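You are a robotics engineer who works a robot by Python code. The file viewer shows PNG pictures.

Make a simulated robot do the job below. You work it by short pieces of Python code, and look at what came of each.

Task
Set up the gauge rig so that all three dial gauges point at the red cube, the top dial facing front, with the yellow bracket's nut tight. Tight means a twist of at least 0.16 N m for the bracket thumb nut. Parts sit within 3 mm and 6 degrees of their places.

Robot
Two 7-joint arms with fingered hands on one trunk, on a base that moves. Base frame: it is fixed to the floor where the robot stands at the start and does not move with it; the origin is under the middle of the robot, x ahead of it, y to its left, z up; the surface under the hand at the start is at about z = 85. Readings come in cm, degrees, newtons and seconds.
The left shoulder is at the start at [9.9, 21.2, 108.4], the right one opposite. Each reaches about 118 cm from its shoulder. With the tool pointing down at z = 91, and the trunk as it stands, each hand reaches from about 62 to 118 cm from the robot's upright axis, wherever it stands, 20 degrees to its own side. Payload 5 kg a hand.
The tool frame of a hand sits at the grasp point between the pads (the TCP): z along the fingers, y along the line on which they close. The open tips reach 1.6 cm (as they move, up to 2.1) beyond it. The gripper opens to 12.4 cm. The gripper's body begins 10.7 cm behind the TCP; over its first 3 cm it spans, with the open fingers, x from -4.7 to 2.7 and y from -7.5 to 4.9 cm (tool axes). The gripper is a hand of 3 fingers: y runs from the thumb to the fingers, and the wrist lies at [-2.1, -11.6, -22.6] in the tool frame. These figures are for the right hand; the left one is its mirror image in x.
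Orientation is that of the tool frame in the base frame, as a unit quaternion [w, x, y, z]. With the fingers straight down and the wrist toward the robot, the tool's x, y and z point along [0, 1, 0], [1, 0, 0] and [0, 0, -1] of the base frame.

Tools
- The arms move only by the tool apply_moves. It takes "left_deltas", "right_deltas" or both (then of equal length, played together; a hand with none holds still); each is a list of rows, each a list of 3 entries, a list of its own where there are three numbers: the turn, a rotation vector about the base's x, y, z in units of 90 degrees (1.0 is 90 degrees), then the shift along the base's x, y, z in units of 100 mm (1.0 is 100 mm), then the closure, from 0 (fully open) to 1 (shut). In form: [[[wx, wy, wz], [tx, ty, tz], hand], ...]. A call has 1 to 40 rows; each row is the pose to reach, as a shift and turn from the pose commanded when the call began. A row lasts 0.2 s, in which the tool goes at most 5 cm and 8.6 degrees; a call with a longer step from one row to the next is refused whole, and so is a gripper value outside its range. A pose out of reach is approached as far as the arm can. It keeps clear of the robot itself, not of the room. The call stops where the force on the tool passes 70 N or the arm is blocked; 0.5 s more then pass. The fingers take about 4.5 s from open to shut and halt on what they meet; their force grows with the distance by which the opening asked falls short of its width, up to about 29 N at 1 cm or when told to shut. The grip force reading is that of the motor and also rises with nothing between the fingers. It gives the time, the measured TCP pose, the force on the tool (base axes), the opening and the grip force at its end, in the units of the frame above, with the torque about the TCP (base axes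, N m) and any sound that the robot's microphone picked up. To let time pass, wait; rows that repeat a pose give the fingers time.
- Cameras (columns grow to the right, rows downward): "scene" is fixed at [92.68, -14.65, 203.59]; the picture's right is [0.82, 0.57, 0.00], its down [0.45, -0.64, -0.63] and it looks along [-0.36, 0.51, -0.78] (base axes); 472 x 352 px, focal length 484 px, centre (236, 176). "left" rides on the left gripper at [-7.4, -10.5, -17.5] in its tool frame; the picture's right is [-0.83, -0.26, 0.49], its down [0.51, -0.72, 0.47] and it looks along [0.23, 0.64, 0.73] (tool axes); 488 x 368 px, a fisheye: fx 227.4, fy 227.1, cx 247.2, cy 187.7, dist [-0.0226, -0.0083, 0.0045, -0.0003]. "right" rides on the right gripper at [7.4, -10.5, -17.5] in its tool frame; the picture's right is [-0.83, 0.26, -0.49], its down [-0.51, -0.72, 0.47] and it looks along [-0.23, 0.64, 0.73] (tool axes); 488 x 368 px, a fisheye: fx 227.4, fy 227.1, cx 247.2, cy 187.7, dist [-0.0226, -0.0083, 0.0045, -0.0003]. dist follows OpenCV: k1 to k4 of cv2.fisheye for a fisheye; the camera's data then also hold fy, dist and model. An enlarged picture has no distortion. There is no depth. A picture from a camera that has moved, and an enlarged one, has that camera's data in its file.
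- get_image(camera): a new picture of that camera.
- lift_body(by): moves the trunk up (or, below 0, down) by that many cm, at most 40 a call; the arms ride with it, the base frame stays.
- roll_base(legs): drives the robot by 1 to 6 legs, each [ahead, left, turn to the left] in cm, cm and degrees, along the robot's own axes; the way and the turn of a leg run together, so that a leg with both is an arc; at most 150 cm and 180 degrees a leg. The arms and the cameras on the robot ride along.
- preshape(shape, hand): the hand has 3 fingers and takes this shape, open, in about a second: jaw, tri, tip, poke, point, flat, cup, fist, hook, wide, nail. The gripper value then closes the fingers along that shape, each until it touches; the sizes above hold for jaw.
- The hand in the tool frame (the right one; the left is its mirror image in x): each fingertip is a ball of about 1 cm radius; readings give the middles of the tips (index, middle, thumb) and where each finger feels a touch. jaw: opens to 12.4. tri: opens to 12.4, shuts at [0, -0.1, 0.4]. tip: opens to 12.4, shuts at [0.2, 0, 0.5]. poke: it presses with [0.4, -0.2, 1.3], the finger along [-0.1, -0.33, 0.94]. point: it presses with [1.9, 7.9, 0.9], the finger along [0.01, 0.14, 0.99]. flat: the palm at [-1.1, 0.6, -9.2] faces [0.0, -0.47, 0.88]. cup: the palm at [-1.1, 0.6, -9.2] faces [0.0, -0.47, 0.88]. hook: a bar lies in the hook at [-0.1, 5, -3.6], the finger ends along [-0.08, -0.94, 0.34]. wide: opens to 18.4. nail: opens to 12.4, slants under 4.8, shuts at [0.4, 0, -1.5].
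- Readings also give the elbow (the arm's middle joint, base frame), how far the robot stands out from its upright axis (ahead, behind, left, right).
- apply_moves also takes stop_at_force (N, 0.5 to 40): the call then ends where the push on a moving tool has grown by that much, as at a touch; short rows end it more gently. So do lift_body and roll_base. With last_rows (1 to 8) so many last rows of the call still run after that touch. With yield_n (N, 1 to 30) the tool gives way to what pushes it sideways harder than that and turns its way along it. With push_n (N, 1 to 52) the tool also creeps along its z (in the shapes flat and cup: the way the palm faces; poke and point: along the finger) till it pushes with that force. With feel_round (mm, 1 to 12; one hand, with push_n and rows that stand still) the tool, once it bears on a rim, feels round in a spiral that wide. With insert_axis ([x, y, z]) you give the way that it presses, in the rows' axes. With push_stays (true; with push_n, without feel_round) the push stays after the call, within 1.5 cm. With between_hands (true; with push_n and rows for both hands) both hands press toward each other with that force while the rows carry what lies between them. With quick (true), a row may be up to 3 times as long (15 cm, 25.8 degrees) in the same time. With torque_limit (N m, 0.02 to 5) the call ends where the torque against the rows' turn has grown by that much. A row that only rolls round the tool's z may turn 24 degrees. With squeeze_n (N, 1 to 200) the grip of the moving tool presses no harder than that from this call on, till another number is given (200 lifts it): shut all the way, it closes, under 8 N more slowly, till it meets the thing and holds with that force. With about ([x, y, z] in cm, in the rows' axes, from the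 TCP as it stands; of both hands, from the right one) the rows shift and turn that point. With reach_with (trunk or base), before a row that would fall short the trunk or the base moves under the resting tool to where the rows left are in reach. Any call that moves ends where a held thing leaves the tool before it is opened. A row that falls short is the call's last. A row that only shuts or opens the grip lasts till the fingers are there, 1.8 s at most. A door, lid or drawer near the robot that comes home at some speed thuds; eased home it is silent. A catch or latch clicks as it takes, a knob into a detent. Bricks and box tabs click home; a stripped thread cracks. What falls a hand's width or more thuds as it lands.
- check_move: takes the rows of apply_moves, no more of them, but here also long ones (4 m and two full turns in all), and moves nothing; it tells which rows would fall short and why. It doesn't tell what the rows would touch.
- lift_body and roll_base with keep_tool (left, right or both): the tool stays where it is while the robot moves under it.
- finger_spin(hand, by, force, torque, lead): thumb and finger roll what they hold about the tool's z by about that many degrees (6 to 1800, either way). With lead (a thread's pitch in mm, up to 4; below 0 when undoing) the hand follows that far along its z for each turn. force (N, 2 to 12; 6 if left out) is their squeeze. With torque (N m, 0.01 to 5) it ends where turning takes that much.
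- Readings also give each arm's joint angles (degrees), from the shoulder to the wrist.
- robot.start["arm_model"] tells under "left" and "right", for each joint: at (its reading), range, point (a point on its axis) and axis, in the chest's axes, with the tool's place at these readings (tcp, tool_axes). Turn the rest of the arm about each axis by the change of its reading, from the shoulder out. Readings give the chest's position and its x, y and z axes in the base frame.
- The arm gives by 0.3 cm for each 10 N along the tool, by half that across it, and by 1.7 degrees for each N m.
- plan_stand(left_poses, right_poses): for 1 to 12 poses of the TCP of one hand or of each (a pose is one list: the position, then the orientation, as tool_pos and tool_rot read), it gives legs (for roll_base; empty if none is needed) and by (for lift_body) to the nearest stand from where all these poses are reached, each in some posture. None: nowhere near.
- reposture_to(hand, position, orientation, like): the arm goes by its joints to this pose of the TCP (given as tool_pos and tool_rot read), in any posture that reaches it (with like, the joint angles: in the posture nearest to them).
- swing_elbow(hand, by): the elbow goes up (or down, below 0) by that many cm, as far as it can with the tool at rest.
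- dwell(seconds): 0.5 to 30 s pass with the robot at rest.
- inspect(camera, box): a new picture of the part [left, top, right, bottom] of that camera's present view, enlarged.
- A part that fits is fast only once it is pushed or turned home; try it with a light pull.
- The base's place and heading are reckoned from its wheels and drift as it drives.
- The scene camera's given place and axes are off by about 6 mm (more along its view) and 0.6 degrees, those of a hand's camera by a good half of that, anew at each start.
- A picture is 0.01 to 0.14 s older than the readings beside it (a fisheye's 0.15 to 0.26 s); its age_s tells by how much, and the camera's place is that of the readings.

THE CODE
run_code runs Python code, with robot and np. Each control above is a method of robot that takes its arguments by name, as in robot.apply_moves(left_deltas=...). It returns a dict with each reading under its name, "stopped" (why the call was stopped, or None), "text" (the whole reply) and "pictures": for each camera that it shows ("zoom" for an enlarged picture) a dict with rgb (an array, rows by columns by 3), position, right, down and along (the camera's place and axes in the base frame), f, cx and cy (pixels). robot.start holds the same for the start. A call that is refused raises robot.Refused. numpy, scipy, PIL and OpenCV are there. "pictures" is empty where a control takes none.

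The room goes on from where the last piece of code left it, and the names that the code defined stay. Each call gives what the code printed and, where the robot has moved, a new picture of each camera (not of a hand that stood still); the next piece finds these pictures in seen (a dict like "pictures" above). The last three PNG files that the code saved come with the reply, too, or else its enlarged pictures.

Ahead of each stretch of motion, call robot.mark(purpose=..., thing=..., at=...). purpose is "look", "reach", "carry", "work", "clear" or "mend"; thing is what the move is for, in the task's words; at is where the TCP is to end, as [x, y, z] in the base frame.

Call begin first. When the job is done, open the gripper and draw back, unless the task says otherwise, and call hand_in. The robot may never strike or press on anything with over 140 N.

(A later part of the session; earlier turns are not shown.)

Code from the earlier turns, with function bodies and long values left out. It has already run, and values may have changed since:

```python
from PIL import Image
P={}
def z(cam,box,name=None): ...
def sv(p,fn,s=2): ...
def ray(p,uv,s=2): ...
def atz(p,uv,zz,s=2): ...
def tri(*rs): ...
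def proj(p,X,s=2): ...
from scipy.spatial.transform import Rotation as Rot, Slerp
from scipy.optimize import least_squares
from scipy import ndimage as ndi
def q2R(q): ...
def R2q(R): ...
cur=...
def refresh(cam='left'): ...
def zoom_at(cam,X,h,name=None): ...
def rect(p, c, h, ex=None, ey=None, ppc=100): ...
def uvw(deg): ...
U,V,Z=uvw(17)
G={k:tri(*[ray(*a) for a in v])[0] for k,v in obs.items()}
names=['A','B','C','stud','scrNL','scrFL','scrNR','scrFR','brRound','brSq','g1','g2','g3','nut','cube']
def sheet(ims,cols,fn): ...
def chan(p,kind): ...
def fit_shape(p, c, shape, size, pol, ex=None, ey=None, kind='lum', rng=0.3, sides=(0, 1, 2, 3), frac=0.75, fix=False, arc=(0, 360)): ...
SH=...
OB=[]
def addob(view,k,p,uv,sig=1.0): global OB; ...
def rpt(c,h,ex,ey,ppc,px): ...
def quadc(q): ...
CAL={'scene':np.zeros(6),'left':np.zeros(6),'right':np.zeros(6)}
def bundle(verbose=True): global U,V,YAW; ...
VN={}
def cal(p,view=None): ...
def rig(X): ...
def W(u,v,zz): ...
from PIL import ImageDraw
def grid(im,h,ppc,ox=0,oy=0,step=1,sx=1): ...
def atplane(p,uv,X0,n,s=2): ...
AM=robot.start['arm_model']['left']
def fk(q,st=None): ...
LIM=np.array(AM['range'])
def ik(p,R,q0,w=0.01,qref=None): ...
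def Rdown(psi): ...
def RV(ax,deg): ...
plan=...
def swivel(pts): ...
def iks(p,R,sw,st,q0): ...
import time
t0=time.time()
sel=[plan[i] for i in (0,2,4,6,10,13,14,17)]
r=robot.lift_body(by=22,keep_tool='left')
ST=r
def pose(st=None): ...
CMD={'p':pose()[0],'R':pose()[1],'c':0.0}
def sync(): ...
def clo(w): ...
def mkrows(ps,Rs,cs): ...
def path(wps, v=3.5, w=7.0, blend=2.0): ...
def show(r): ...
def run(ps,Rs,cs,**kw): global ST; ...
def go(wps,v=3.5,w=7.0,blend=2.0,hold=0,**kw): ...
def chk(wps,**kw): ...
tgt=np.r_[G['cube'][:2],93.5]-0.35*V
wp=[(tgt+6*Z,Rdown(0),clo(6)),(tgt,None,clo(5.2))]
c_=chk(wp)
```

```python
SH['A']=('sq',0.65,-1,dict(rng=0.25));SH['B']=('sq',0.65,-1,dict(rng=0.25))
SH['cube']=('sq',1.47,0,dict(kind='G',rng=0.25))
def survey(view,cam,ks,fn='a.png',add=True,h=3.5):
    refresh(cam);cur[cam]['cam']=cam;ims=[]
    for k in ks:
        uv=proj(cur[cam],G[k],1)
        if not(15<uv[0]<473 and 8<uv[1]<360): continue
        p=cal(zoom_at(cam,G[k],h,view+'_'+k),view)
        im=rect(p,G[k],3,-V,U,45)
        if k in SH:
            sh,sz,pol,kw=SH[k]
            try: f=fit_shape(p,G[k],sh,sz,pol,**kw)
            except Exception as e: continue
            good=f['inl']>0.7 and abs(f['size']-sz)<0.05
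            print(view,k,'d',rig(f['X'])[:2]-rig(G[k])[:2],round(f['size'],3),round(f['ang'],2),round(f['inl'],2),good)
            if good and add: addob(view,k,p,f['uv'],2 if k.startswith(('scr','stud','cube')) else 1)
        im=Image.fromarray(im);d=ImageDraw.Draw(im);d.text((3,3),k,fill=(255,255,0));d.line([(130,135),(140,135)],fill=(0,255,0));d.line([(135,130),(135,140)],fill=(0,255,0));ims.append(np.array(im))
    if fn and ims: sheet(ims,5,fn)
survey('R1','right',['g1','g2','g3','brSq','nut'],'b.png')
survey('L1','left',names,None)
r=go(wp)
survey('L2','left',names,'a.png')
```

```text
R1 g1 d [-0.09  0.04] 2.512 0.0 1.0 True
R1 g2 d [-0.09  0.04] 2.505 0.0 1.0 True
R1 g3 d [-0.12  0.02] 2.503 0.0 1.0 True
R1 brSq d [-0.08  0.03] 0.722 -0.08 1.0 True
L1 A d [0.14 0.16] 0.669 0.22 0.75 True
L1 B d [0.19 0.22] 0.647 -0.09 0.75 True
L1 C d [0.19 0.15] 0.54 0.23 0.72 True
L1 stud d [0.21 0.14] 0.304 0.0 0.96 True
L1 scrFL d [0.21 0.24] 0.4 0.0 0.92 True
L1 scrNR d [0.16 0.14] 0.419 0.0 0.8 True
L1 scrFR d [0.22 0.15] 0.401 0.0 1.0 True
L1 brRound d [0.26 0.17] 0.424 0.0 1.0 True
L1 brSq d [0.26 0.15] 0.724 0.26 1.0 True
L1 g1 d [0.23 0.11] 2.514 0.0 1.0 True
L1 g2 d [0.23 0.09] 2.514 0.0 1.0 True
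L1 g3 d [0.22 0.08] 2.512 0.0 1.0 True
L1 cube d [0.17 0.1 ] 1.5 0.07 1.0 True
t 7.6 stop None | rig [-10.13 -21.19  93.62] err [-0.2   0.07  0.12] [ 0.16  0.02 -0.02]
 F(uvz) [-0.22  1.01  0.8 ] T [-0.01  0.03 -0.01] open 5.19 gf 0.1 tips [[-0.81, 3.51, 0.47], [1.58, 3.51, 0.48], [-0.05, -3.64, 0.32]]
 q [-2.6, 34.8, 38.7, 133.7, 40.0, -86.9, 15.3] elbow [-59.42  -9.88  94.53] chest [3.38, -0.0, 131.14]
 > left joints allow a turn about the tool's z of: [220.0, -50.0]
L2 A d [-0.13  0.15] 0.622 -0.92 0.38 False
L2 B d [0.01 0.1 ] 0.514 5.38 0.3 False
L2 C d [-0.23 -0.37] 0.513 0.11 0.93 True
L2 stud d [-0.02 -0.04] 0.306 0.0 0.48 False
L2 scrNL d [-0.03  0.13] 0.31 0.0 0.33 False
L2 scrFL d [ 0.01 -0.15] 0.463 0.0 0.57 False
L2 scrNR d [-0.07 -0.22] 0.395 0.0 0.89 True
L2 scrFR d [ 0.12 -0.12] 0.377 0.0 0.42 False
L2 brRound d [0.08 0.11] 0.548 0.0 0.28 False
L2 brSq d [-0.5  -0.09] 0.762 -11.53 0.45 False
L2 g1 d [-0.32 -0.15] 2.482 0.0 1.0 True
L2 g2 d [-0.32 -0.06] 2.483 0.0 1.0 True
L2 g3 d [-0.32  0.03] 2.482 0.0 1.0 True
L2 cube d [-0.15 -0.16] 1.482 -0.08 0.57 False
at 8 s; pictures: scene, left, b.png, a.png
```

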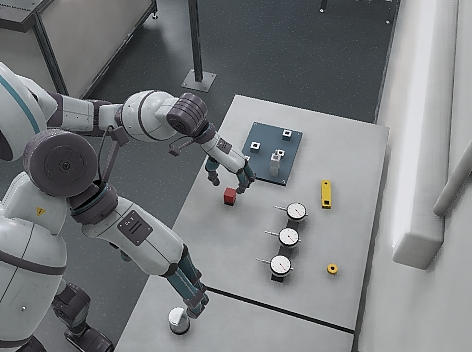

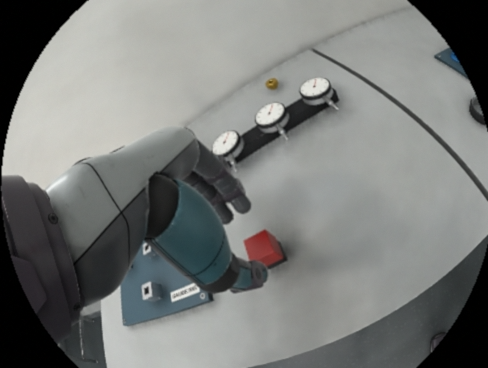

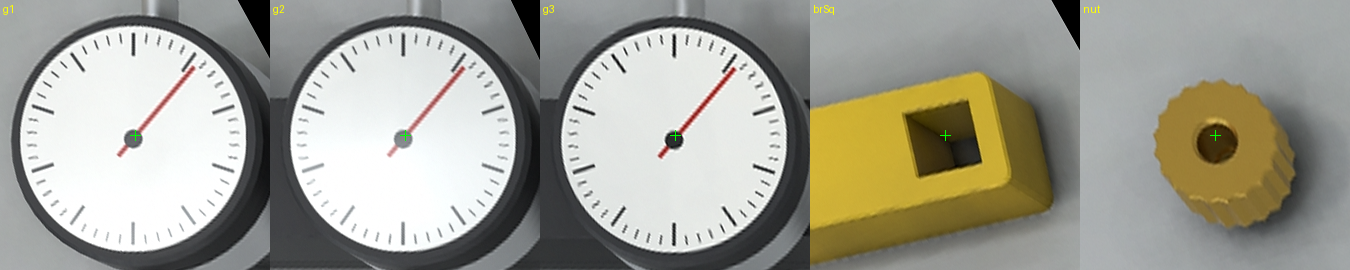

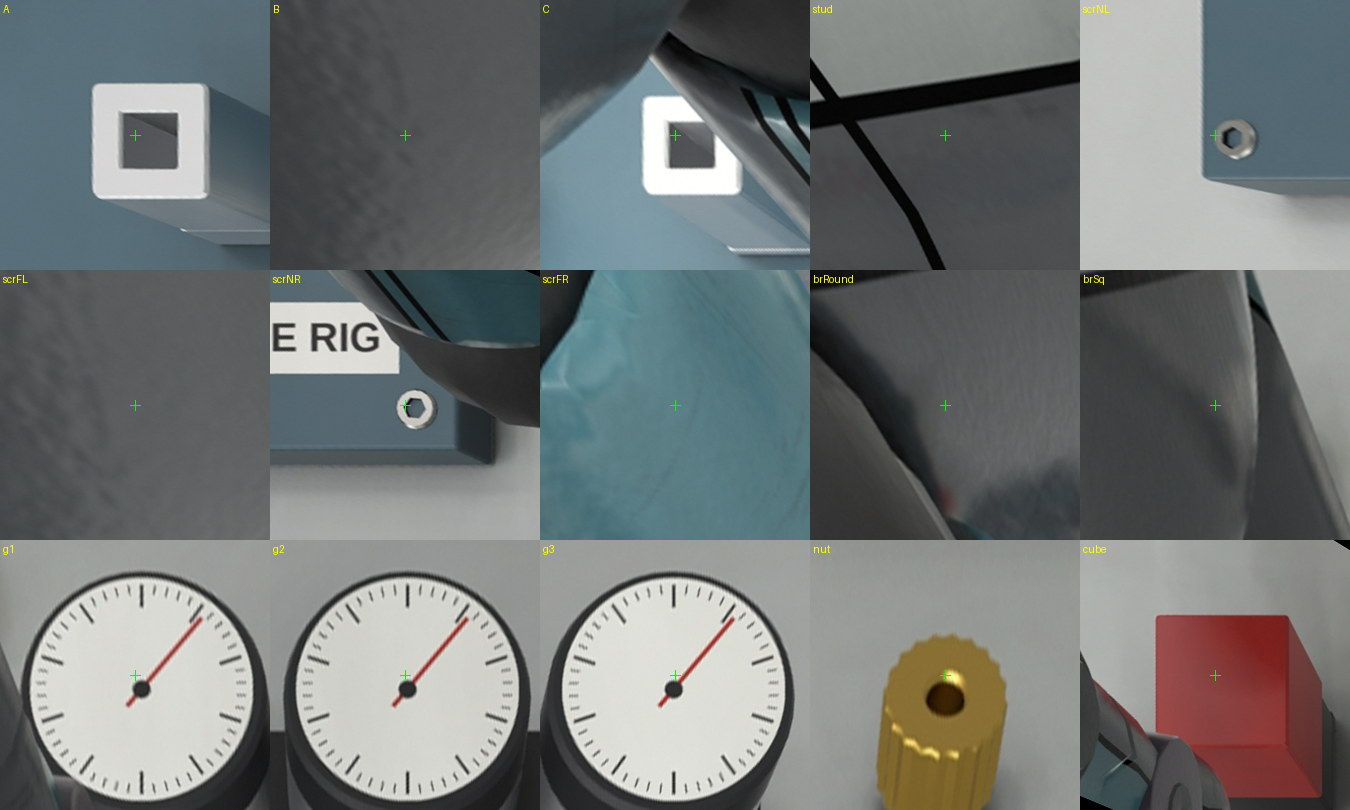

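```python
import inspect as _i
def refit(view,k,du,dv,sig=1,**kw2):
    sh,sz,pol,kw=SH[k];kw=dict(kw,**kw2);p=cal(view+'_'+k,view)
    f=fit_shape(p,G[k]+du*U+dv*V,sh,sz,pol,**kw);print(view,k,rig(f['X'])[:2]-rig(G[k])[:2],round(f['size'],3),round(f['ang'],2),f['inl'])
    addob(view,k,p,f['uv'],sig)
refit('L2','A',-.13,-.33);refit('L2','scrNL',-.08,-.44,2);refit('L2','cube',-.15,-.16,2,rng=0.1)
VSIG=np.array([.11,.11,.11,.08,.08,.08])
def bundle(verbose=True):
    global U,V,YAW
    ks=sorted({o['k'] for o in OB}); vs=sorted({o['view'] for o in OB if o['cam']!='scene'})
    cams=['scene','left','right'];nk=len(ks)
    x0=np.r_[np.concatenate([CAL[c] for c in cams]),np.concatenate([G[k] for k in ks]),np.concatenate([VN.get(v,np.zeros(6)) for v in vs]),YAW]
    def un(x):
        return {c:x[6*i:6*i+6] for i,c in enumerate(cams)},{k:x[18+3*i:21+3*i] for i,k in enumerate(ks)},{v:x[18+3*nk+6*i:24+3*nk+6*i] for i,v in enumerate(vs)}
    RC=np.array([o['Rc'] for o in OB]);O=np.array([o['o'] for o in OB]);DC=np.array([o['dc'] for o in OB]);SG=np.array([o['sig'] for o in OB])
    def res(x):
        cal_,g,vn=un(x); u,v,_=uvw(x[-1])
        c=np.array([cal_[o['cam']]+(vn[o['view']] if o['view'] in vn else 0) for o in OB])
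        dd=np.einsum('nij,nj->ni',RC,Rot.from_rotvec(np.radians(c[:,3:])).apply(DC));dd/=np.linalg.norm(dd,axis=1)[:,None]
        d=np.array([g[o['k']] for o in OB])-O-np.einsum('nij,nj->ni',RC,c[:,:3]);L=np.linalg.norm(d,axis=1)[:,None]
        r=[((d-dd*L)/(0.008*SG[:,None])).ravel()]
        r.append(cal_['scene']/np.array([.4,.4,.8,.4,.4,.4]))
        for c in cams[1:]: r.append(cal_[c]/np.array([.25,.25,.4,.25,.25,.25]))
        for w in vs: r.append(vn[w]/VSIG)
        s=0.004
        r.append(np.array([g['A'][2]-g['B'][2],g['g1'][2]-g['g2'][2],g['g1'][2]-g['g3'][2],g['brSq'][2]-g['brRound'][2],
           g['scrNL'][2]-g['scrFL'][2],g['scrNL'][2]-g['scrNR'][2],g['scrNL'][2]-g['scrFR'][2],
           (g['A']-g['C'])@v,(g['B']-g['C'])@u,(g['stud']-g['C'])@u,(g['scrNL']-g['scrNR'])@u,(g['scrFL']-g['scrFR'])@u,(g['scrNL']-g['scrFL'])@v,(g['scrNR']-g['scrFR'])@v,
           (g['g1']-g['g3'])@u,0.2*((g['g1']-g['g3'])@v-18),0.2*((g['scrFL']-g['scrFR'])@v-21.2)])/s)
        return np.concatenate(r)
    S=least_squares(res,x0,loss='soft_l1',f_scale=2,max_nfev=40)
    cal_,g,vn=un(S.x); cov=np.linalg.inv(S.jac.T@S.jac); sd=un(np.sqrt(np.diag(cov)))
    CAL.update(cal_);G.update(g);YAW=S.x[-1];U,V,_=uvw(YAW);VN.update(vn)
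    if verbose:
        for c in cams: print(c,cal_[c],sd[0][c])
        for k in ks: print(k,g[k],sd[1][k],'rig',rig(g[k]))
        for w in vs: print(w,vn[w])
    r=res(S.x)[:3*len(OB)].reshape(-1,3);print('C',G['C'],'yaw',YAW,'rms',np.sqrt((r**2).sum(1).mean()),[(o['view'],o['k'],round(float(np.linalg.norm(a)),1)) for o,a in zip(OB,r) if np.linalg.norm(a)>2.5])
bundle()
p0=robot.start['pictures']['left'];pp,RR=pose(robot.start)
CAMT=(RR.T@(p0['position']-pp),RR.T@np.stack([p0['right'],p0['down'],p0['along']],1));print(CAMT)
p0=cur['left'];pp,RR=pose();print(RR.T@(p0['position']-pp),RR.T@np.stack([p0['right'],p0['down'],p0['along']],1))
print(cur['left']['position'],P['L2_g1']['position'],P['L2_g2']['position'],r['pictures']['left']['position'])
print(fk(ST['left_joint angles'])[0],pose()[0],CMD['p'])
sheet([z('left',[185,170,305,300])['rgb'],zoom_at('scene',tgt,8)['rgb']],2,'a.png')
```

```text
L2 A [-0.13 -0.34] 0.618 -0.28 1.0
L2 scrNL [-0.08 -0.45] 0.445 0.0 0.8444444444444444
L2 cube [-0.15 -0.16] 1.482 -0.05 0.575
scene [ 0.05  0.11 -0.13 -0.19  0.02  0.19] [0.24 0.22 0.22 0.05 0.1  0.13]
left [ 0.01  0.04 -0.17  0.49  0.26 -0.19] [0.18 0.18 0.24 0.1  0.1  0.12]
right [ 0.04 -0.03  0.15  0.15 -0.24  0.11] [0.18 0.17 0.24 0.12 0.12 0.13]
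A [38.67 74.25 88.64] [0.24 0.18 0.23] rig [-8.4   0.   88.64]
B [44.29 84.74 88.64] [0.26 0.18 0.23] rig [ 0.    8.43 88.64]
C [46.72 76.67 88.06] [0.24 0.18 0.23] rig [ 0.    0.   88.06]
brRound [64.01 75.09 86.46] [0.24 0.17 0.23] rig [16.1  -6.5  86.46]
brSq [67.58 68.84 86.46] [0.23 0.17 0.23] rig [ 17.71 -13.51  86.46]
cube [43.2  53.69 89.82] [0.21 0.17 0.23] rig [ -9.99 -20.99  89.82]
g1 [62.37 59.45 89.3 ] [0.22 0.17 0.23] rig [ 10.03 -21.    89.3 ]
g2 [64.97 50.83 89.3 ] [0.21 0.17 0.23] rig [ 10.03 -30.    89.3 ]
g3 [67.57 42.2  89.3 ] [0.2  0.17 0.23] rig [ 10.03 -39.01  89.3 ]
nut [79.12 50.29 86.88] [0.21 0.18 0.23] rig [ 23.42 -34.59  86.88]
scrFL [46.84 88.82 86.35] [0.26 0.18 0.23] rig [ 3.62 11.6  86.35]
scrFR [52.95 68.52 86.35] [0.23 0.17 0.23] rig [ 3.62 -9.59 86.35]
scrNL [32.27 84.44 86.35] [0.26 0.19 0.23] rig [-11.6   11.6   86.35]
scrNR [38.38 64.14 86.35] [0.22 0.18 0.23] rig [-11.6   -9.59  86.35]
stud [48.8  69.77 96.85] [0.23 0.17 0.23] rig [-0.   -7.2  96.85]
L0 [-0.   -0.    0.01  0.01 -0.02  0.  ]
L1 [ 0.11  0.1   0.05  0.03  0.11 -0.03]
L2 [-0.1  -0.09 -0.08 -0.01 -0.05  0.01]
R0 [ 0.    0.02 -0.03 -0.02 -0.02  0.03]
R1 [ 0.01 -0.03  0.04  0.04 -0.01 -0.02]
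C [46.72 76.67 88.06] yaw 16.747145205522486 rms 0.773245756536144 []
(array([ -7.56, -10.52, -17.35]), array([[-0.83,  0.51,  0.23],
       [-0.26, -0.72,  0.64],
       [ 0.49,  0.47,  0.73]]))
[ -7.5  -10.51 -17.5 ] [[-0.83  0.51  0.23]
 [-0.26 -0.72  0.64]
 [ 0.49  0.47  0.73]]
Traceback (most recent call last):
  File "code14", line 44, in <module>
    print(cur['left']['position'],P['L2_g1']['position'],P['L2_g2']['position'],r['pictures']['left']['position'])
                                                                                ~~~~~~~~~~~~~^^^^^^^^
KeyError: 'left'
at 8 s; pictures: none, as the robot has not moved
```

```python
for st,p0 in [(robot.start,robot.start['pictures']['left']),(ST,cur['left'])]:
    a,b,_=fk(st['left_joint angles'],st);print(b.T@(p0['position']-a),a,pose(st)[0])
print(CMD['p'],r['pictures'].keys())
def mark_pts(p,pts,s=2,col=(0,255,0),rad=None):
    im=Image.fromarray(p['rgb']).resize((p['rgb'].shape[1]*s,p['rgb'].shape[0]*s),Image.LANCZOS);d=ImageDraw.Draw(im)
    for X in pts:
        u,v=proj(p,X,s);d.line([(u-4,v),(u+4,v)],fill=col);d.line([(u,v-4),(u,v+4)],fill=col)
        if rad:
            dd=X-p['position'];dd/=np.linalg.norm(dd);a=np.cross(dd,[.3,.2,1]);a/=np.linalg.norm(a);b=np.cross(dd,a)
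            d.line([tuple(proj(p,X+rad*(np.cos(t)*a+np.sin(t)*b),s)) for t in np.linspace(0,2*np.pi,40)],fill=col)
    return np.array(im)
tips=[CMD['p']+CMD['R']@np.array(t) for t in ST['left_fingertips']]
a=cal(zoom_at('left',tgt-1*Z,6),'L2');b=cal(zoom_at('scene',tgt,8))
Image.fromarray(mark_pts(a,tips,rad=1)).save('a.png');Image.fromarray(mark_pts(b,tips,rad=1)).save('b.png')
```

```text
[ -7.53 -10.47 -17.43] [ 48.03  66.76 120.5 ] [ 48.09  66.81 120.61]
[ -7.5  -10.54 -17.49] [43.09 53.37 93.61] [43.05 53.39 93.62]
[43.25 53.32 93.5 ] dict_keys([])
at 8 s; pictures: a.png, b.png
```

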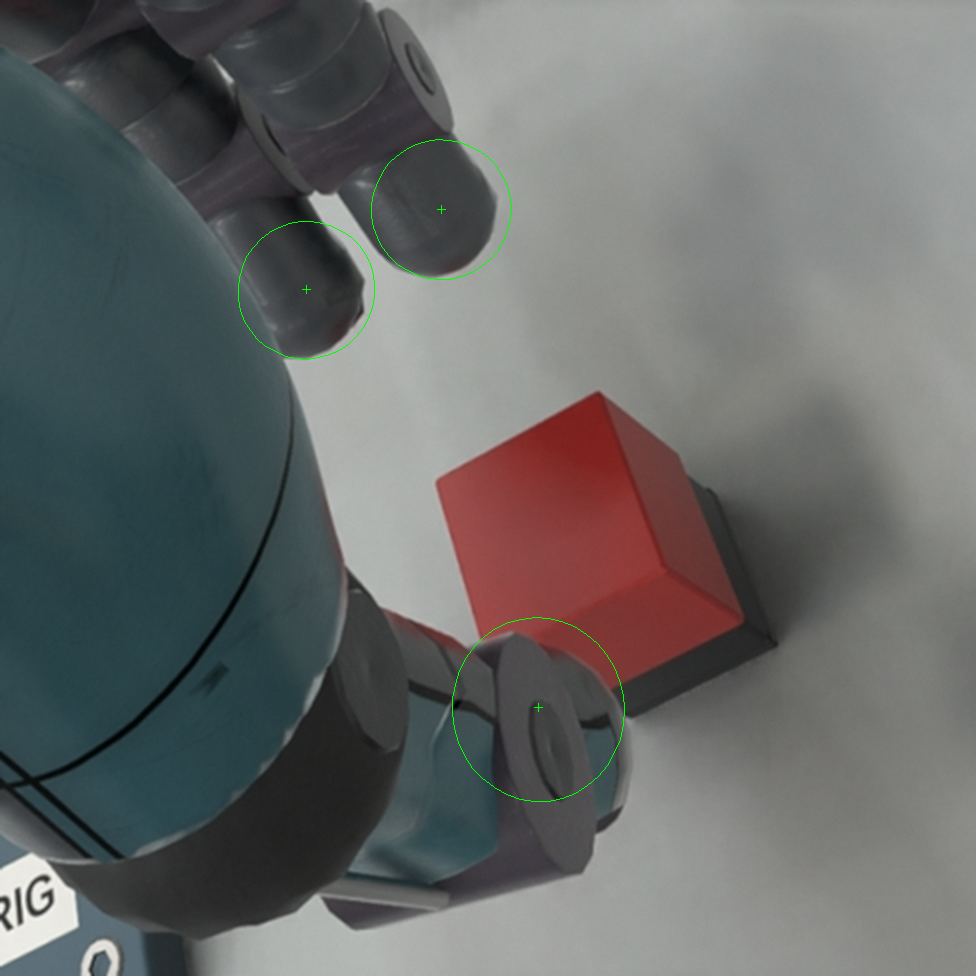

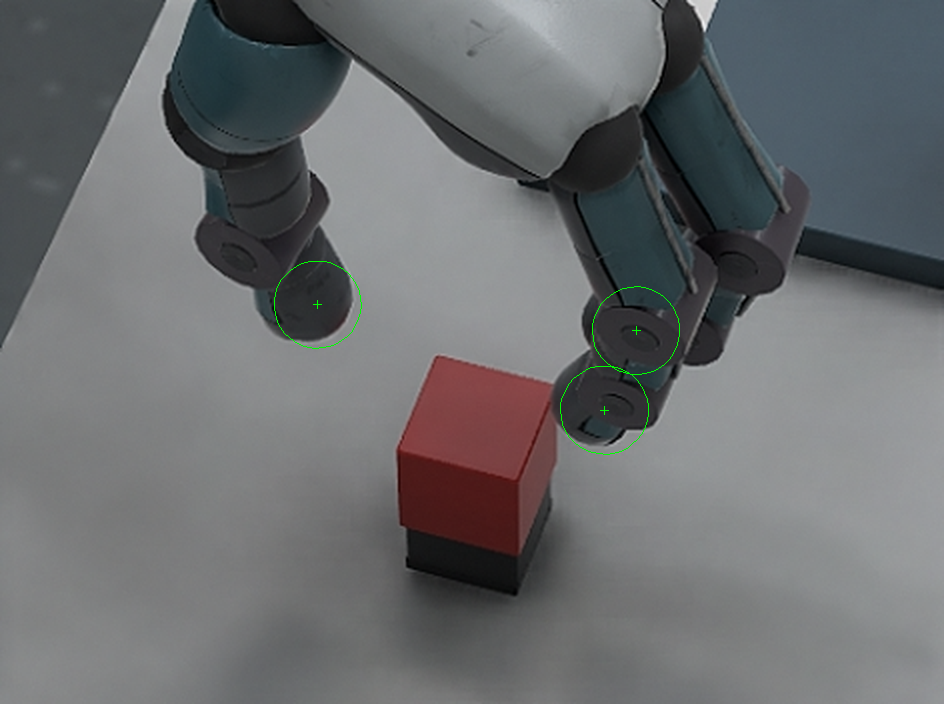

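```python
CAMP=np.array([-7.48,-10.5,-17.46])
CAMR=Rot.from_matrix([CAMT[1],pose()[1].T@np.stack([cur['left'][k] for k in ('right','down','along')],1)]).mean().as_matrix()
def vis_pose(view,p=None):
    p=p or cur['left'];Rc=np.stack([p['right'],p['down'],p['along']],1);c=VN[view]
    R=Rot.from_matrix(Rc@Rot.from_rotvec(np.radians(c[3:])).as_matrix()@CAMR.T).as_matrix()
    return p['position']+Rc@c[:3]-R@CAMP,R
vp,vR=vis_pose('L2');print('vis',vp,'cmd',CMD['p'],'read',pose()[0],np.degrees(Rot.from_matrix(vR@CMD['R'].T).as_rotvec()))
CMD['p']=vp.copy()
cubeT=np.r_[G['cube'][:2],G['cube'][2]-1.5+0.4]-0.35*V+0.05*U
r=go([(cubeT,None,clo(4.6))],v=1.5)
r=run([CMD['p']]*3,[CMD['R']]*3,[clo(3.2),1.0,1.0],squeeze_n=16)
def handzoom(fn='a.png',box=[185,170,305,300],name=None):
    p=z('left',box,name);p['cam']='left';sv(p,fn);return p
handzoom();sv(zoom_at('scene',CMD['p'],7),'b.png')
```

```text
vis [43.08 53.42 93.82] cmd [43.25 53.32 93.5 ] read [43.05 53.39 93.62] [ 0.21  0.01 -0.03]
t 9.2 stop None | rig [ -9.81 -21.36  88.67] err [ 0.13  0.02 -0.05] [ 0.16  0.02 -0.02]
 F(uvz) [1.29 0.13 0.7 ] T [ 0.01 -0.   -0.02] open 4.78 gf 0.0 tips [[-0.87, 3.26, 0.54], [1.54, 3.27, 0.51], [-0.01, -3.42, 0.28]]
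 q [-4.1, 31.9, 35.4, 130.7, 36.2, -81.1, 13.3] elbow [-61.03 -11.32  93.14] chest [3.37, -0.0, 131.14]
 > left joints allow a turn about the tool's z of: [220.0, -260.0]
t 11.0 stop None | rig [ -9.8  -21.35  88.71] err [ 0.14  0.03 -0.01] [ 0.16  0.02 -0.02]
 F(uvz) [-0.66 -0.11  0.6 ] T [ 0.04 -0.02 -0.01] open 2.86 gf 16.4 tips [[-0.92, 2.32, 0.4], [1.58, 2.35, 0.46], [0.02, -2.21, 0.3]]
 q [-4.1, 31.9, 35.4, 130.8, 36.2, -81.1, 13.4] elbow [-61.03 -11.32  93.14] chest [3.37, -0.0, 131.14]
 > left_mean force: [-0.06, 0.16, 0.12]
 > left_touch: [[-0.87, 1.6, 0.4], [1.54, 1.64, 0.37], [0.01, -1.42, 0.31]]
 > left joints allow a turn about the tool's z of: [220.0, -260.0]
at 11 s; pictures: scene, left, a.png, b.png
```

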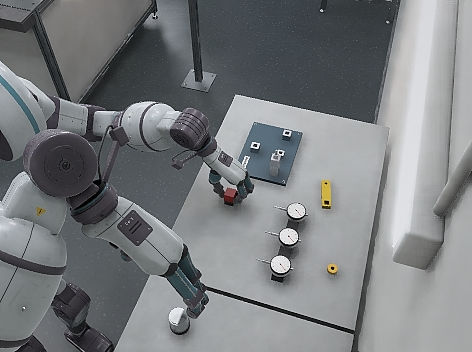

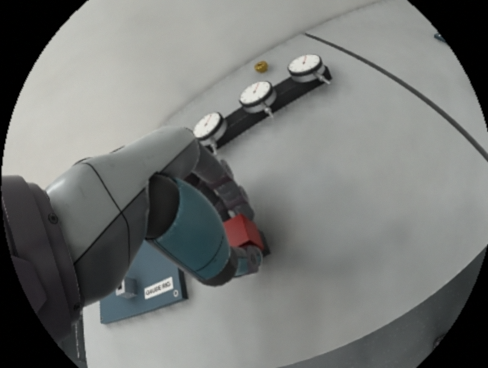

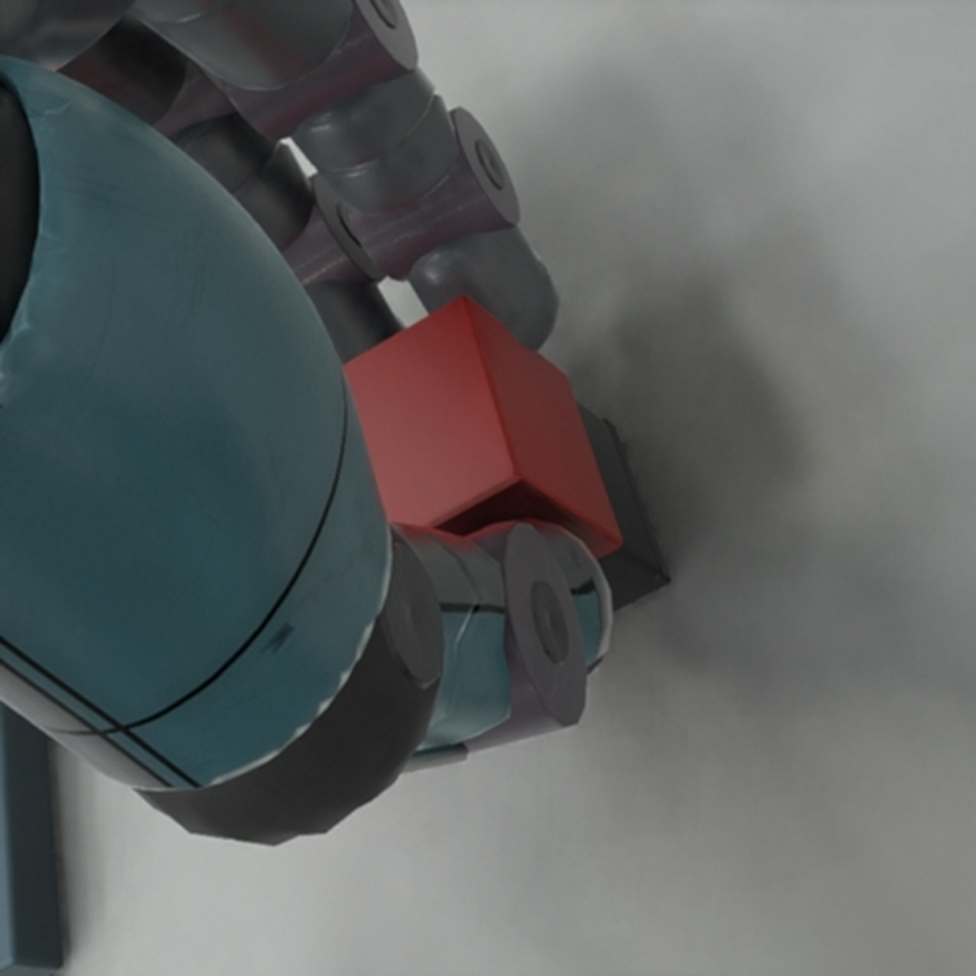

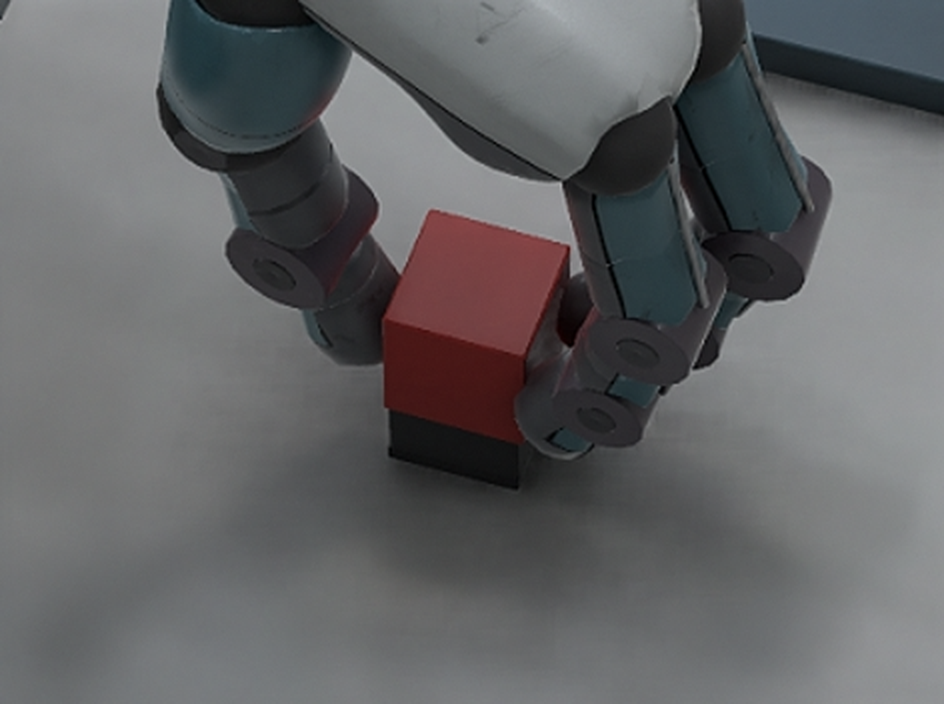

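```python
survey('L3','left',['A','scrNL','scrNR','g1','g2','g3'],None)
handzoom('c.png',name='H_cube0')
bundle(False);vp,vR=vis_pose('L3');print('vis-cmd',vp-CMD['p']);grip_cube=vp-G['cube']
hov=np.r_[(G['C']+CMD['p']-G['cube'])[:2],93.2]
robot.mark(purpose='carry',thing='red cube',at=[float(hov[0]),float(hov[1]),90.0])
r=go([(CMD['p']+3*Z,None,None)],v=0.8,blend=1,stop_at_force=20)
sv(zoom_at('scene',CMD['p']-2*Z,6,'S_cubeup'),'b.png')
if r['stopped'] is None and abs(r['left_opening']-2.86)<0.25:
    r=go([(W(-8,-15,101.5),None,None),(hov+8.3*Z,None,None),(hov,None,None)],v=3)
    handzoom('a.png',name='H_cube1');sv(zoom_at('scene',CMD['p']-2*Z,7,'S_cubehov'),'c.png')
```

```text
L3 A d [-0.17  0.03] 0.607 0.09 0.55 False
L3 scrNL d [-0.2  -0.07] 0.458 0.0 0.83 True
L3 scrNR d [-0.13  0.01] 0.4 0.0 0.88 True
L3 g1 d [-0.06  0.07] 2.518 0.0 0.91 True
L3 g2 d [-0.03  0.05] 2.52 0.0 1.0 True
L3 g3 d [0.02 0.01] 2.521 0.0 1.0 True
C [46.71 76.64 88.07] yaw 16.741646540968055 rms 0.7534736988012843 []
vis-cmd [ 0.06  0.   -0.06]
t 12.6 stop None | rig [ -9.81 -21.53  91.63] err [ 0.17 -0.17 -0.09] [ 0.16  0.02 -0.02]
 F(uvz) [ 0.4  -0.75 -0.9 ] T [-0.02 -0.01 -0.01] open 2.81 gf 15.6 tips [[-0.92, 2.32, 0.4], [1.58, 2.35, 0.46], [0.02, -2.21, 0.3]]
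 q [-3.0, 33.8, 36.9, 132.5, 38.2, -84.5, 14.8] elbow [-59.51 -10.32  94.11] chest [3.38, -0.0, 131.14]
 > left_touch: [[-0.95, 1.63, 0.44], [1.58, 1.57, 0.52], [0.04, -1.34, 0.29]]
 > left joints allow a turn about the tool's z of: [220.0, -260.0]
t 16.0 stop None | rig [ 0.11 -0.37 93.05] err [ 0.05 -0.03 -0.15] [ 0.16  0.02 -0.02]
 F(uvz) [-0.05 -0.51  0.3 ] T [-0.01  0.   -0.02] open 2.86 gf 15.9 tips [[-0.92, 2.32, 0.4], [1.53, 2.29, 0.38], [-0.14, -2.32, 0.34]]
 q [3.6, 45.0, 45.9, 102.2, 52.0, -77.9, -5.4] elbow [-52.17  -5.27  99.23] chest [3.29, -0.02, 131.21]
 > left_touch: [[-0.84, 1.55, 0.48], [1.59, 1.52, 0.44], [-0.14, -1.5, 0.24]]
 > left joints allow a turn about the tool's z of: [180.0, -90.0]
at 16 s; pictures: scene, left, b.png, a.png, c.png
```

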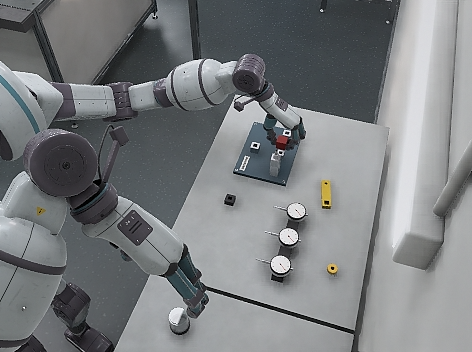

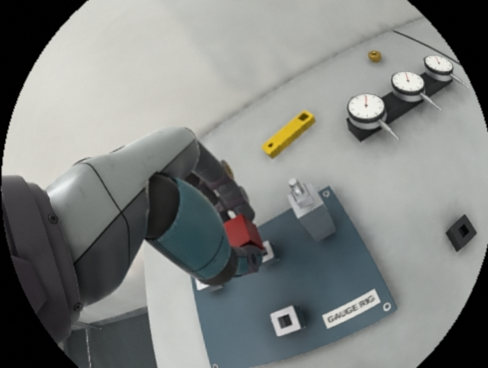

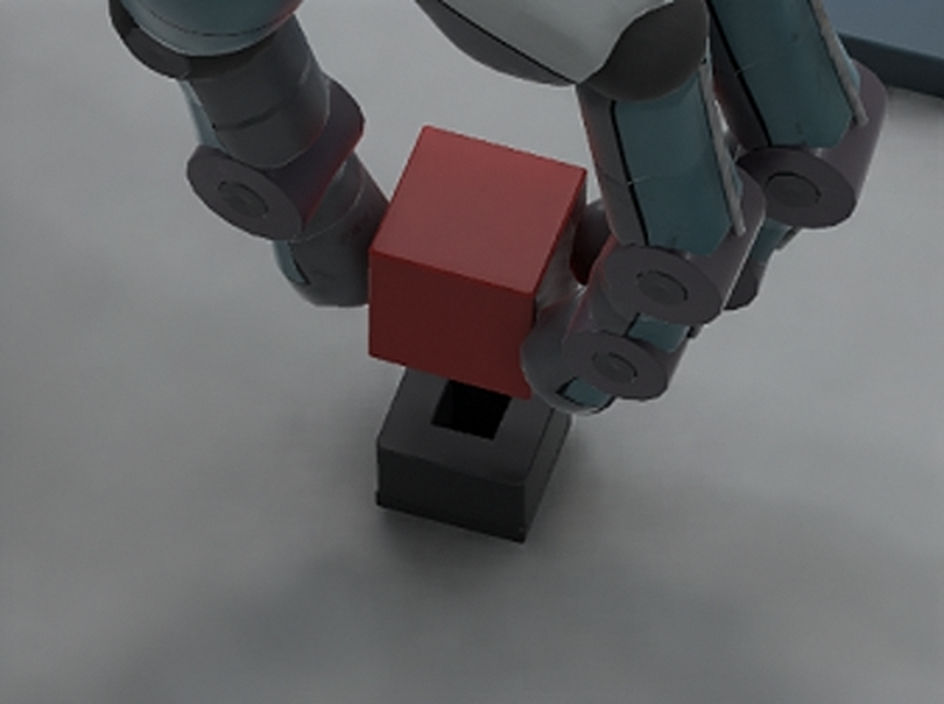

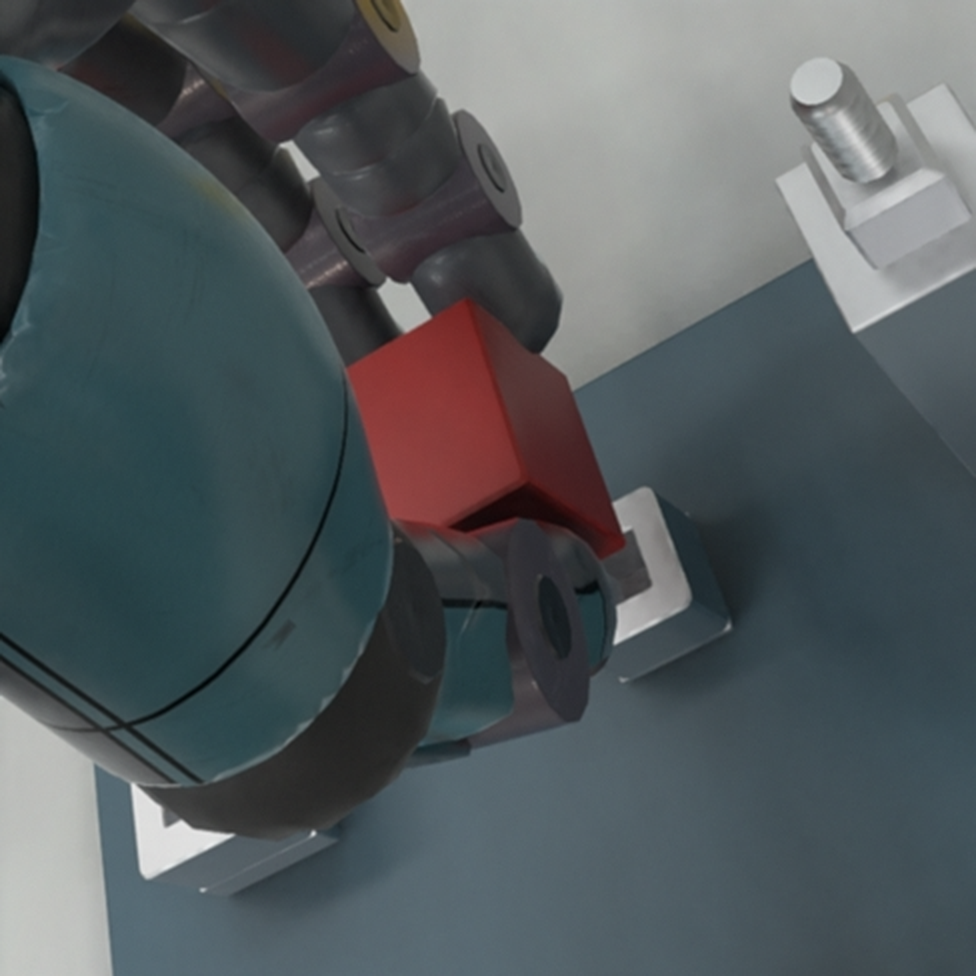

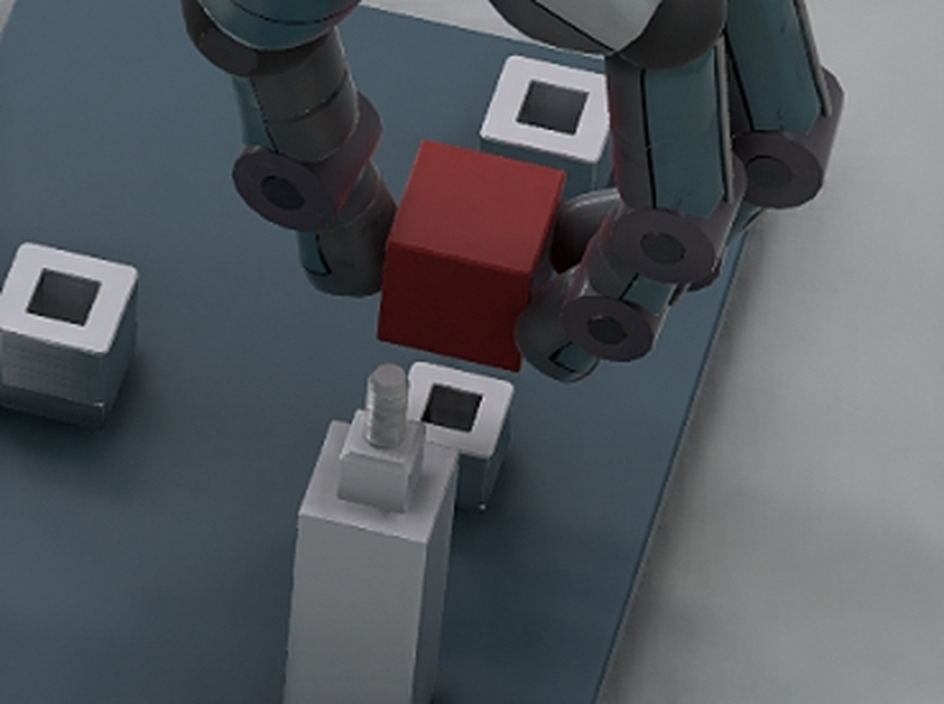

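```python
survey('L4','left',['A','stud','scrNR','scrFR','brSq','brRound','g1','g2','g3'],None,h=3.2)
bundle(False);vp,vR=vis_pose('L4');print('vis-cmd',vp-CMD['p'],'cube by grip',rig(vp-grip_cube))
def seg(a,b,n=14,t0=0.1,t1=0.9):
    a,b=np.array(a,float),np.array(b,float);t=np.linspace(t0,t1,n)[:,None]
    return a+t*(b-a),np.tile((b-a)/np.linalg.norm(b-a),(n,1))
def circ(c,rad,n=60,ax=(0,1),a0=0,a1=360):
    a=np.radians(np.linspace(a0,a1,n,endpoint=False));p=np.tile(np.array(c,float),(n,1));t=np.zeros((n,3))
    p[:,ax[0]]+=rad*np.cos(a);p[:,ax[1]]+=rad*np.sin(a);t[:,ax[0]]=-np.sin(a);t[:,ax[1]]=np.cos(a);return p,t
def cat(L): return np.concatenate([l[0] for l in L]),np.concatenate([l[1] for l in L])
def fit_obj(views,p,R,rngs=(0.25,0.12,0.06,0.05),prior=(0.3,3),fn=None,thr=1.0):
    # views: (picture,(points,tangents)) in the object's frame
    p0,R0=np.array(p,float),R;x=np.zeros(6)
    T=lambda x,pts:p0+x[:3]+pts@(Rot.from_rotvec(np.radians(x[3:])).as_matrix()@R0).T
    for rg in rngs:
        D=[]
        for pic,(pts,tan) in views:
            X=T(x,pts);uv=proj(pic,X,1);tt=proj(pic,T(x,pts+0.01*tan),1)-uv;tt/=np.linalg.norm(tt,axis=1)[:,None];n=np.stack([-tt[:,1],tt[:,0]],1)
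            sc_=pic['f']/((X.mean(0)-pic['position'])@pic['along']);t=np.arange(-rg*sc_-1,rg*sc_+1,0.2)
            q=uv[:,None]+t[None,:,None]*n[:,None];g=0
            for ch in range(3):
                val=ndi.map_coordinates(ndi.gaussian_filter(pic['rgb'][...,ch].astype(float),0.8),[q[...,1]-.5,q[...,0]-.5],order=3,mode='nearest')
                g=g+(5*ndi.gaussian_filter1d(val,2,axis=1,order=1,mode='nearest'))**2
            g=np.sqrt(g);j=g.argmax(1);ok=(g.max(1)>thr*2)&(j>1)&(j<len(t)-2);D.append((pic,pts[ok],q[np.arange(len(j)),j][ok],n[ok],sc_))
        def res(x): return np.concatenate([((proj(pic,T(x,pts),1)-e)*n).sum(1)/s/0.015 for pic,pts,e,n,s in D]+[x[:3]/prior[0],x[3:]/prior[1]])
        x=least_squares(res,x,loss='soft_l1').x;S=least_squares(res,x,loss='cauchy');x=S.x
    sd=np.sqrt(np.diag(np.linalg.inv(S.jac.T@S.jac+1e-9*np.eye(6))))
    if fn:
        ims=[]
        for (pic,(pts,tan)) in views:
            im=Image.fromarray(pic['rgb']).resize((int(pic['rgb'].shape[1]*1.5),int(pic['rgb'].shape[0]*1.5)),Image.LANCZOS);d=ImageDraw.Draw(im)
            for u,v in proj(pic,T(x,pts),1.5): d.ellipse([u-1,v-1,u+.6,v+.6],fill=(0,255,0))
            ims.append(np.array(im))
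        sheet(ims,2,fn)
    Rn=Rot.from_rotvec(np.radians(x[3:])).as_matrix()@R0;B=np.stack([U,V,Z])
    print('fit rig',rig(p0+x[:3]),'turn(uvz)',B@x[3:],'inl',round(float((abs(S.fun[:-6])<2).mean()),2),'sd',sd)
    return p0+x[:3],Rn
def RIG(a=0): return np.stack(uvw(YAW+a),1)
h=1.48
cubeS=cat([seg((-h,h,h),(h,h,h)),seg((-h,-h,h),(-h,h,h)),seg((-h,-h,h),(h,-h,h)),seg((-h,-h,-h),(h,-h,-h)),seg((-h,-h,-h),(-h,-h,h)),seg((h,-h,h),(h,h,h))])
cubeH=cat([seg((h,-h,h),(h,h,h),t1=0.5),seg((h,-h,h),(-h,-h,h)),seg((h,-h,h),(h,-h,-h)),seg((h,-h,-h),(-h,-h,-h)),seg((-h,-h,h),(-h,h,h),6,t1=0.28),seg((-h,-h,h),(-h,-h,-h),t1=0.6)])
fit_obj([(cal('H_cube0','L3'),cubeH),(cal('s_cube'),cubeS)],G['cube']-1.5*Z,RIG())
cp,cR=fit_obj([(cal('H_cube1','L4'),cubeH),(cal('S_cubehov'),cubeS)],vp-grip_cube-1.5*Z,RIG(),fn='a.png')
print('peg tip',rig(cp-2.5*cR[:,2]))
```

```text
L4 A d [-0.16  0.02] 0.639 0.09 0.75 True
L4 stud d [-0.01 -0.03] 0.379 0.0 0.3 False
L4 scrNR d [-0.1   0.09] 0.396 0.0 0.84 True
L4 scrFR d [-0.26  0.11] 0.394 0.0 0.86 True
L4 brSq d [-14.18  -3.06] 0.715 0.86 0.28 False
L4 brRound d [-0.4  0.1] 0.416 0.0 1.0 True
L4 g1 d [-0.35  0.25] 2.482 0.0 1.0 True
L4 g2 d [-0.21  0.21] 2.334 0.0 0.31 False
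L4 g3 d [ 0.03 -0.12] 2.5 0.0 0.11 False
C [46.63 76.62 88.05] yaw 16.79764343116612 rms 0.7523308751884568 [('L1', 'C', 2.5)]
vis-cmd [ 0.07  0.05 -0.01] cube by grip [ 0.11  0.04 94.36]
fit rig [ -9.97 -21.05  88.47] turn(uvz) [-0.08  1.12  0.08] inl 0.66 sd [0.01 0.   0.01 0.16 0.18 0.15]
fit rig [ 0.03  0.1  92.63] turn(uvz) [-0.9   0.1   0.47] inl 0.73 sd [0.01 0.01 0.01 0.13 0.25 0.25]
peg tip [ 0.03  0.06 90.13]
at 16 s; pictures: a.png
```

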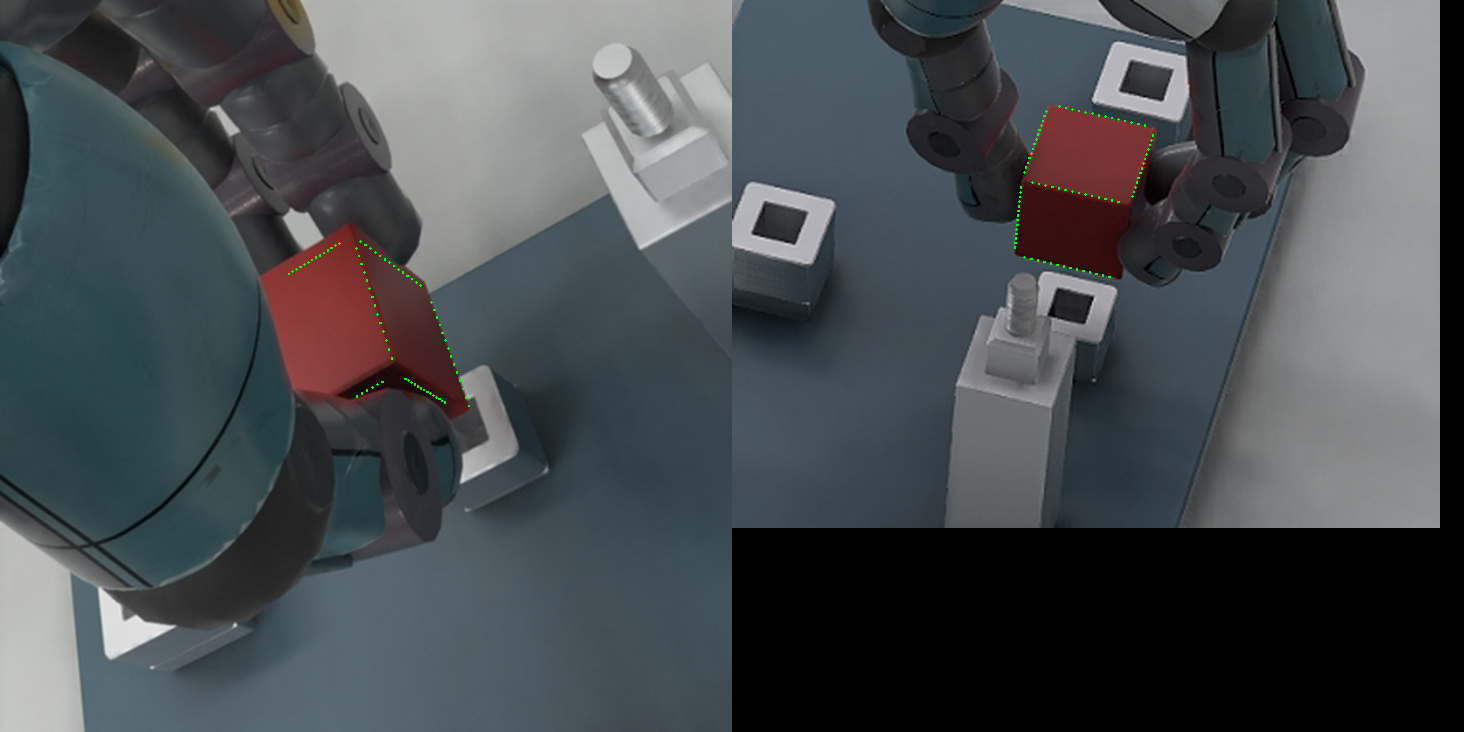

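```python
def resurvey(view,ks):
    for k in ks:
        if view+'_'+k not in P: continue
        p=cal(view+'_'+k,view);sh,sz,pol,kw=SH[k];kw=dict(kw,rng=0.12)
        try: f=fit_shape(p,G[k],sh,sz,pol,**kw)
        except Exception: continue
        good=f['inl']>0.7 and abs(f['size']-sz)<0.04
        print(view,k,rig(f['X'])[:2]-rig(G[k])[:2],round(f['size'],3),round(f['inl'],2),good)
        if good: addob(view,k,p,f['uv'],2 if k.startswith(('scr','stud','cube')) else 1)
resurvey('L4',['A','stud','scrNR','scrFR','brSq','brRound','g1','g2','g3'])
bundle(False);vp,vR=vis_pose('L4');print('vis-cmd',vp-CMD['p'],VN['L4'],VN['L3'],CAL)
print(P['H_cube1']['position'],P['L4_A']['position'],cur['left']['position'],P['H_cube0']['position'],P['L3_A']['position'])
def pnp(corr,p,R,prior=(1,5)):
    def T(x,q): return p+x[:3]+Rot.from_rotvec(np.radians(x[3:])).as_matrix()@R@np.array(q,float)
    S=least_squares(lambda x:np.concatenate([(proj(pic,T(x,q),2)-uv)/2 for pic,q,uv in corr]+[x[:3]/prior[0],x[3:]/prior[1]]),np.zeros(6))
    x=S.x;print('pnp',rig(p+x[:3]),np.stack([U,V,Z])@x[3:],S.fun[:-6].round(1));return p+x[:3],Rot.from_rotvec(np.radians(x[3:])).as_matrix()@R
H=cal('H_cube1','L4');S_=cal('S_cubehov')
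cp,cR=pnp([(H,(h,-h,h),(469,298)),(H,(-h,-h,h),(525,481)),(H,(h,-h,-h),(567,377)),(H,(-h,-h,-h),(626,544)),(S_,(-h,h,h),(422,141)),(S_,(h,h,h),(565,172)),(S_,(-h,-h,h),(387,241)),(S_,(h,-h,h),(533,273)),(S_,(-h,-h,-h),(378,339)),(S_,(h,-h,-h),(519,371))],cp,RIG())
cp,cR=fit_obj([(H,cubeH),(S_,cubeS)],cp,cR,rngs=(0.08,0.05),fn='a.png');print('peg tip',rig(cp-2.5*cR[:,2]),np.degrees(Rot.from_matrix(RIG().T@cR).as_rotvec()))
H=cal('H_cube0','L3');S_=cal('s_cube')
c0,R0=pnp([(H,(h,-h,h),(466,296)),(H,(-h,-h,h),(519,478)),(H,(h,-h,-h),(567,376)),(H,(-h,-h,-h),(623,545)),(S_,(-h,h,h),(421,191)),(S_,(h,h,h),(570,229)),(S_,(-h,-h,h),(372,309)),(S_,(h,-h,h),(524,348)),(S_,(-h,-h,-h),(374,403)),(S_,(h,-h,-h),(524,441))],G['cube']-1.5*Z,RIG())
c0,R0=fit_obj([(H,cubeH),(S_,cubeS)],c0,R0,rngs=(0.08,0.05));print(rig(G['cube']),np.degrees(Rot.from_matrix(RIG().T@R0).as_rotvec()))
```

```text
L4 A [-0.  0.] 0.646 0.75 True
L4 stud [-0.04  0.  ] 0.299 0.86 True
L4 scrNR [ 0.02 -0.01] 0.4 0.84 True
L4 scrFR [ 0. -0.] 0.397 0.87 True
L4 brSq [-0.  0.] 0.719 1.0 True
L4 brRound [-0.01 -0.  ] 0.42 1.0 True
L4 g1 [-0.01  0.  ] 2.512 1.0 True
L4 g2 [-0.01  0.01] 2.516 1.0 True
L4 g3 [-0.04  0.04] 2.523 0.98 True
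C [46.63 76.61 88.04] yaw 16.797144452020518 rms 0.7589095172399147 [('L1', 'C', 2.6)]
vis-cmd [ 0.07  0.06 -0.01] [-0.07 -0.16 -0.08  0.05  0.04 -0.  ] [ 0.02 -0.02  0.08 -0.01 -0.02  0.11] {'scene': array([ 0.06,  0.13, -0.14, -0.18, -0.02,  0.16]), 'left': array([ 0.05,  0.01, -0.22,  0.47,  0.26, -0.2 ]), 'right': array([ 0.07,  0.  ,  0.15,  0.16, -0.26,  0.07])}
[ 38.92  66.19 110.43] [ 38.92  66.19 110.43] [ 38.92  66.19 110.43] [ 35.42  43.11 106.1 ] [ 35.42  43.11 106.1 ]
pnp [ 0.1  -0.03 92.85] [-0.5   0.5   0.99] [-0.   0.6  2.1  0.3  0.7 -0.5  2.9  1.5  1.5 -2.2  1.3 -1.8  1.5 -1.   0.6 -0.7  0.5 -0.2  1.1 -0.1]
fit rig [ 0.05 -0.04 92.79] turn(uvz) [-0.16  0.21  0.1 ] inl 0.7 sd [0.   0.01 0.01 0.17 0.2  0.14]
peg tip [ 0.02 -0.07 90.29] [-0.66  0.7   1.09]
pnp [ -9.97 -21.05  88.44] [-0.45  1.02  0.52] [-0.6 -0.2  1.7  0.5 -0.6 -0.9  2.   0.8  0.8 -1.3  1.2 -0.8  0.7 -0.2  0.4  0.2 -0.1 -0.8 -0.6  0. ]
fit rig [ -9.97 -21.05  88.47] turn(uvz) [ 0.41  0.1  -0.43] inl 0.68 sd [0.01 0.   0.01 0.16 0.18 0.14]
[ -9.99 -20.99  89.81] [-0.04  1.13  0.09]
at 16 s; pictures: a.png
```

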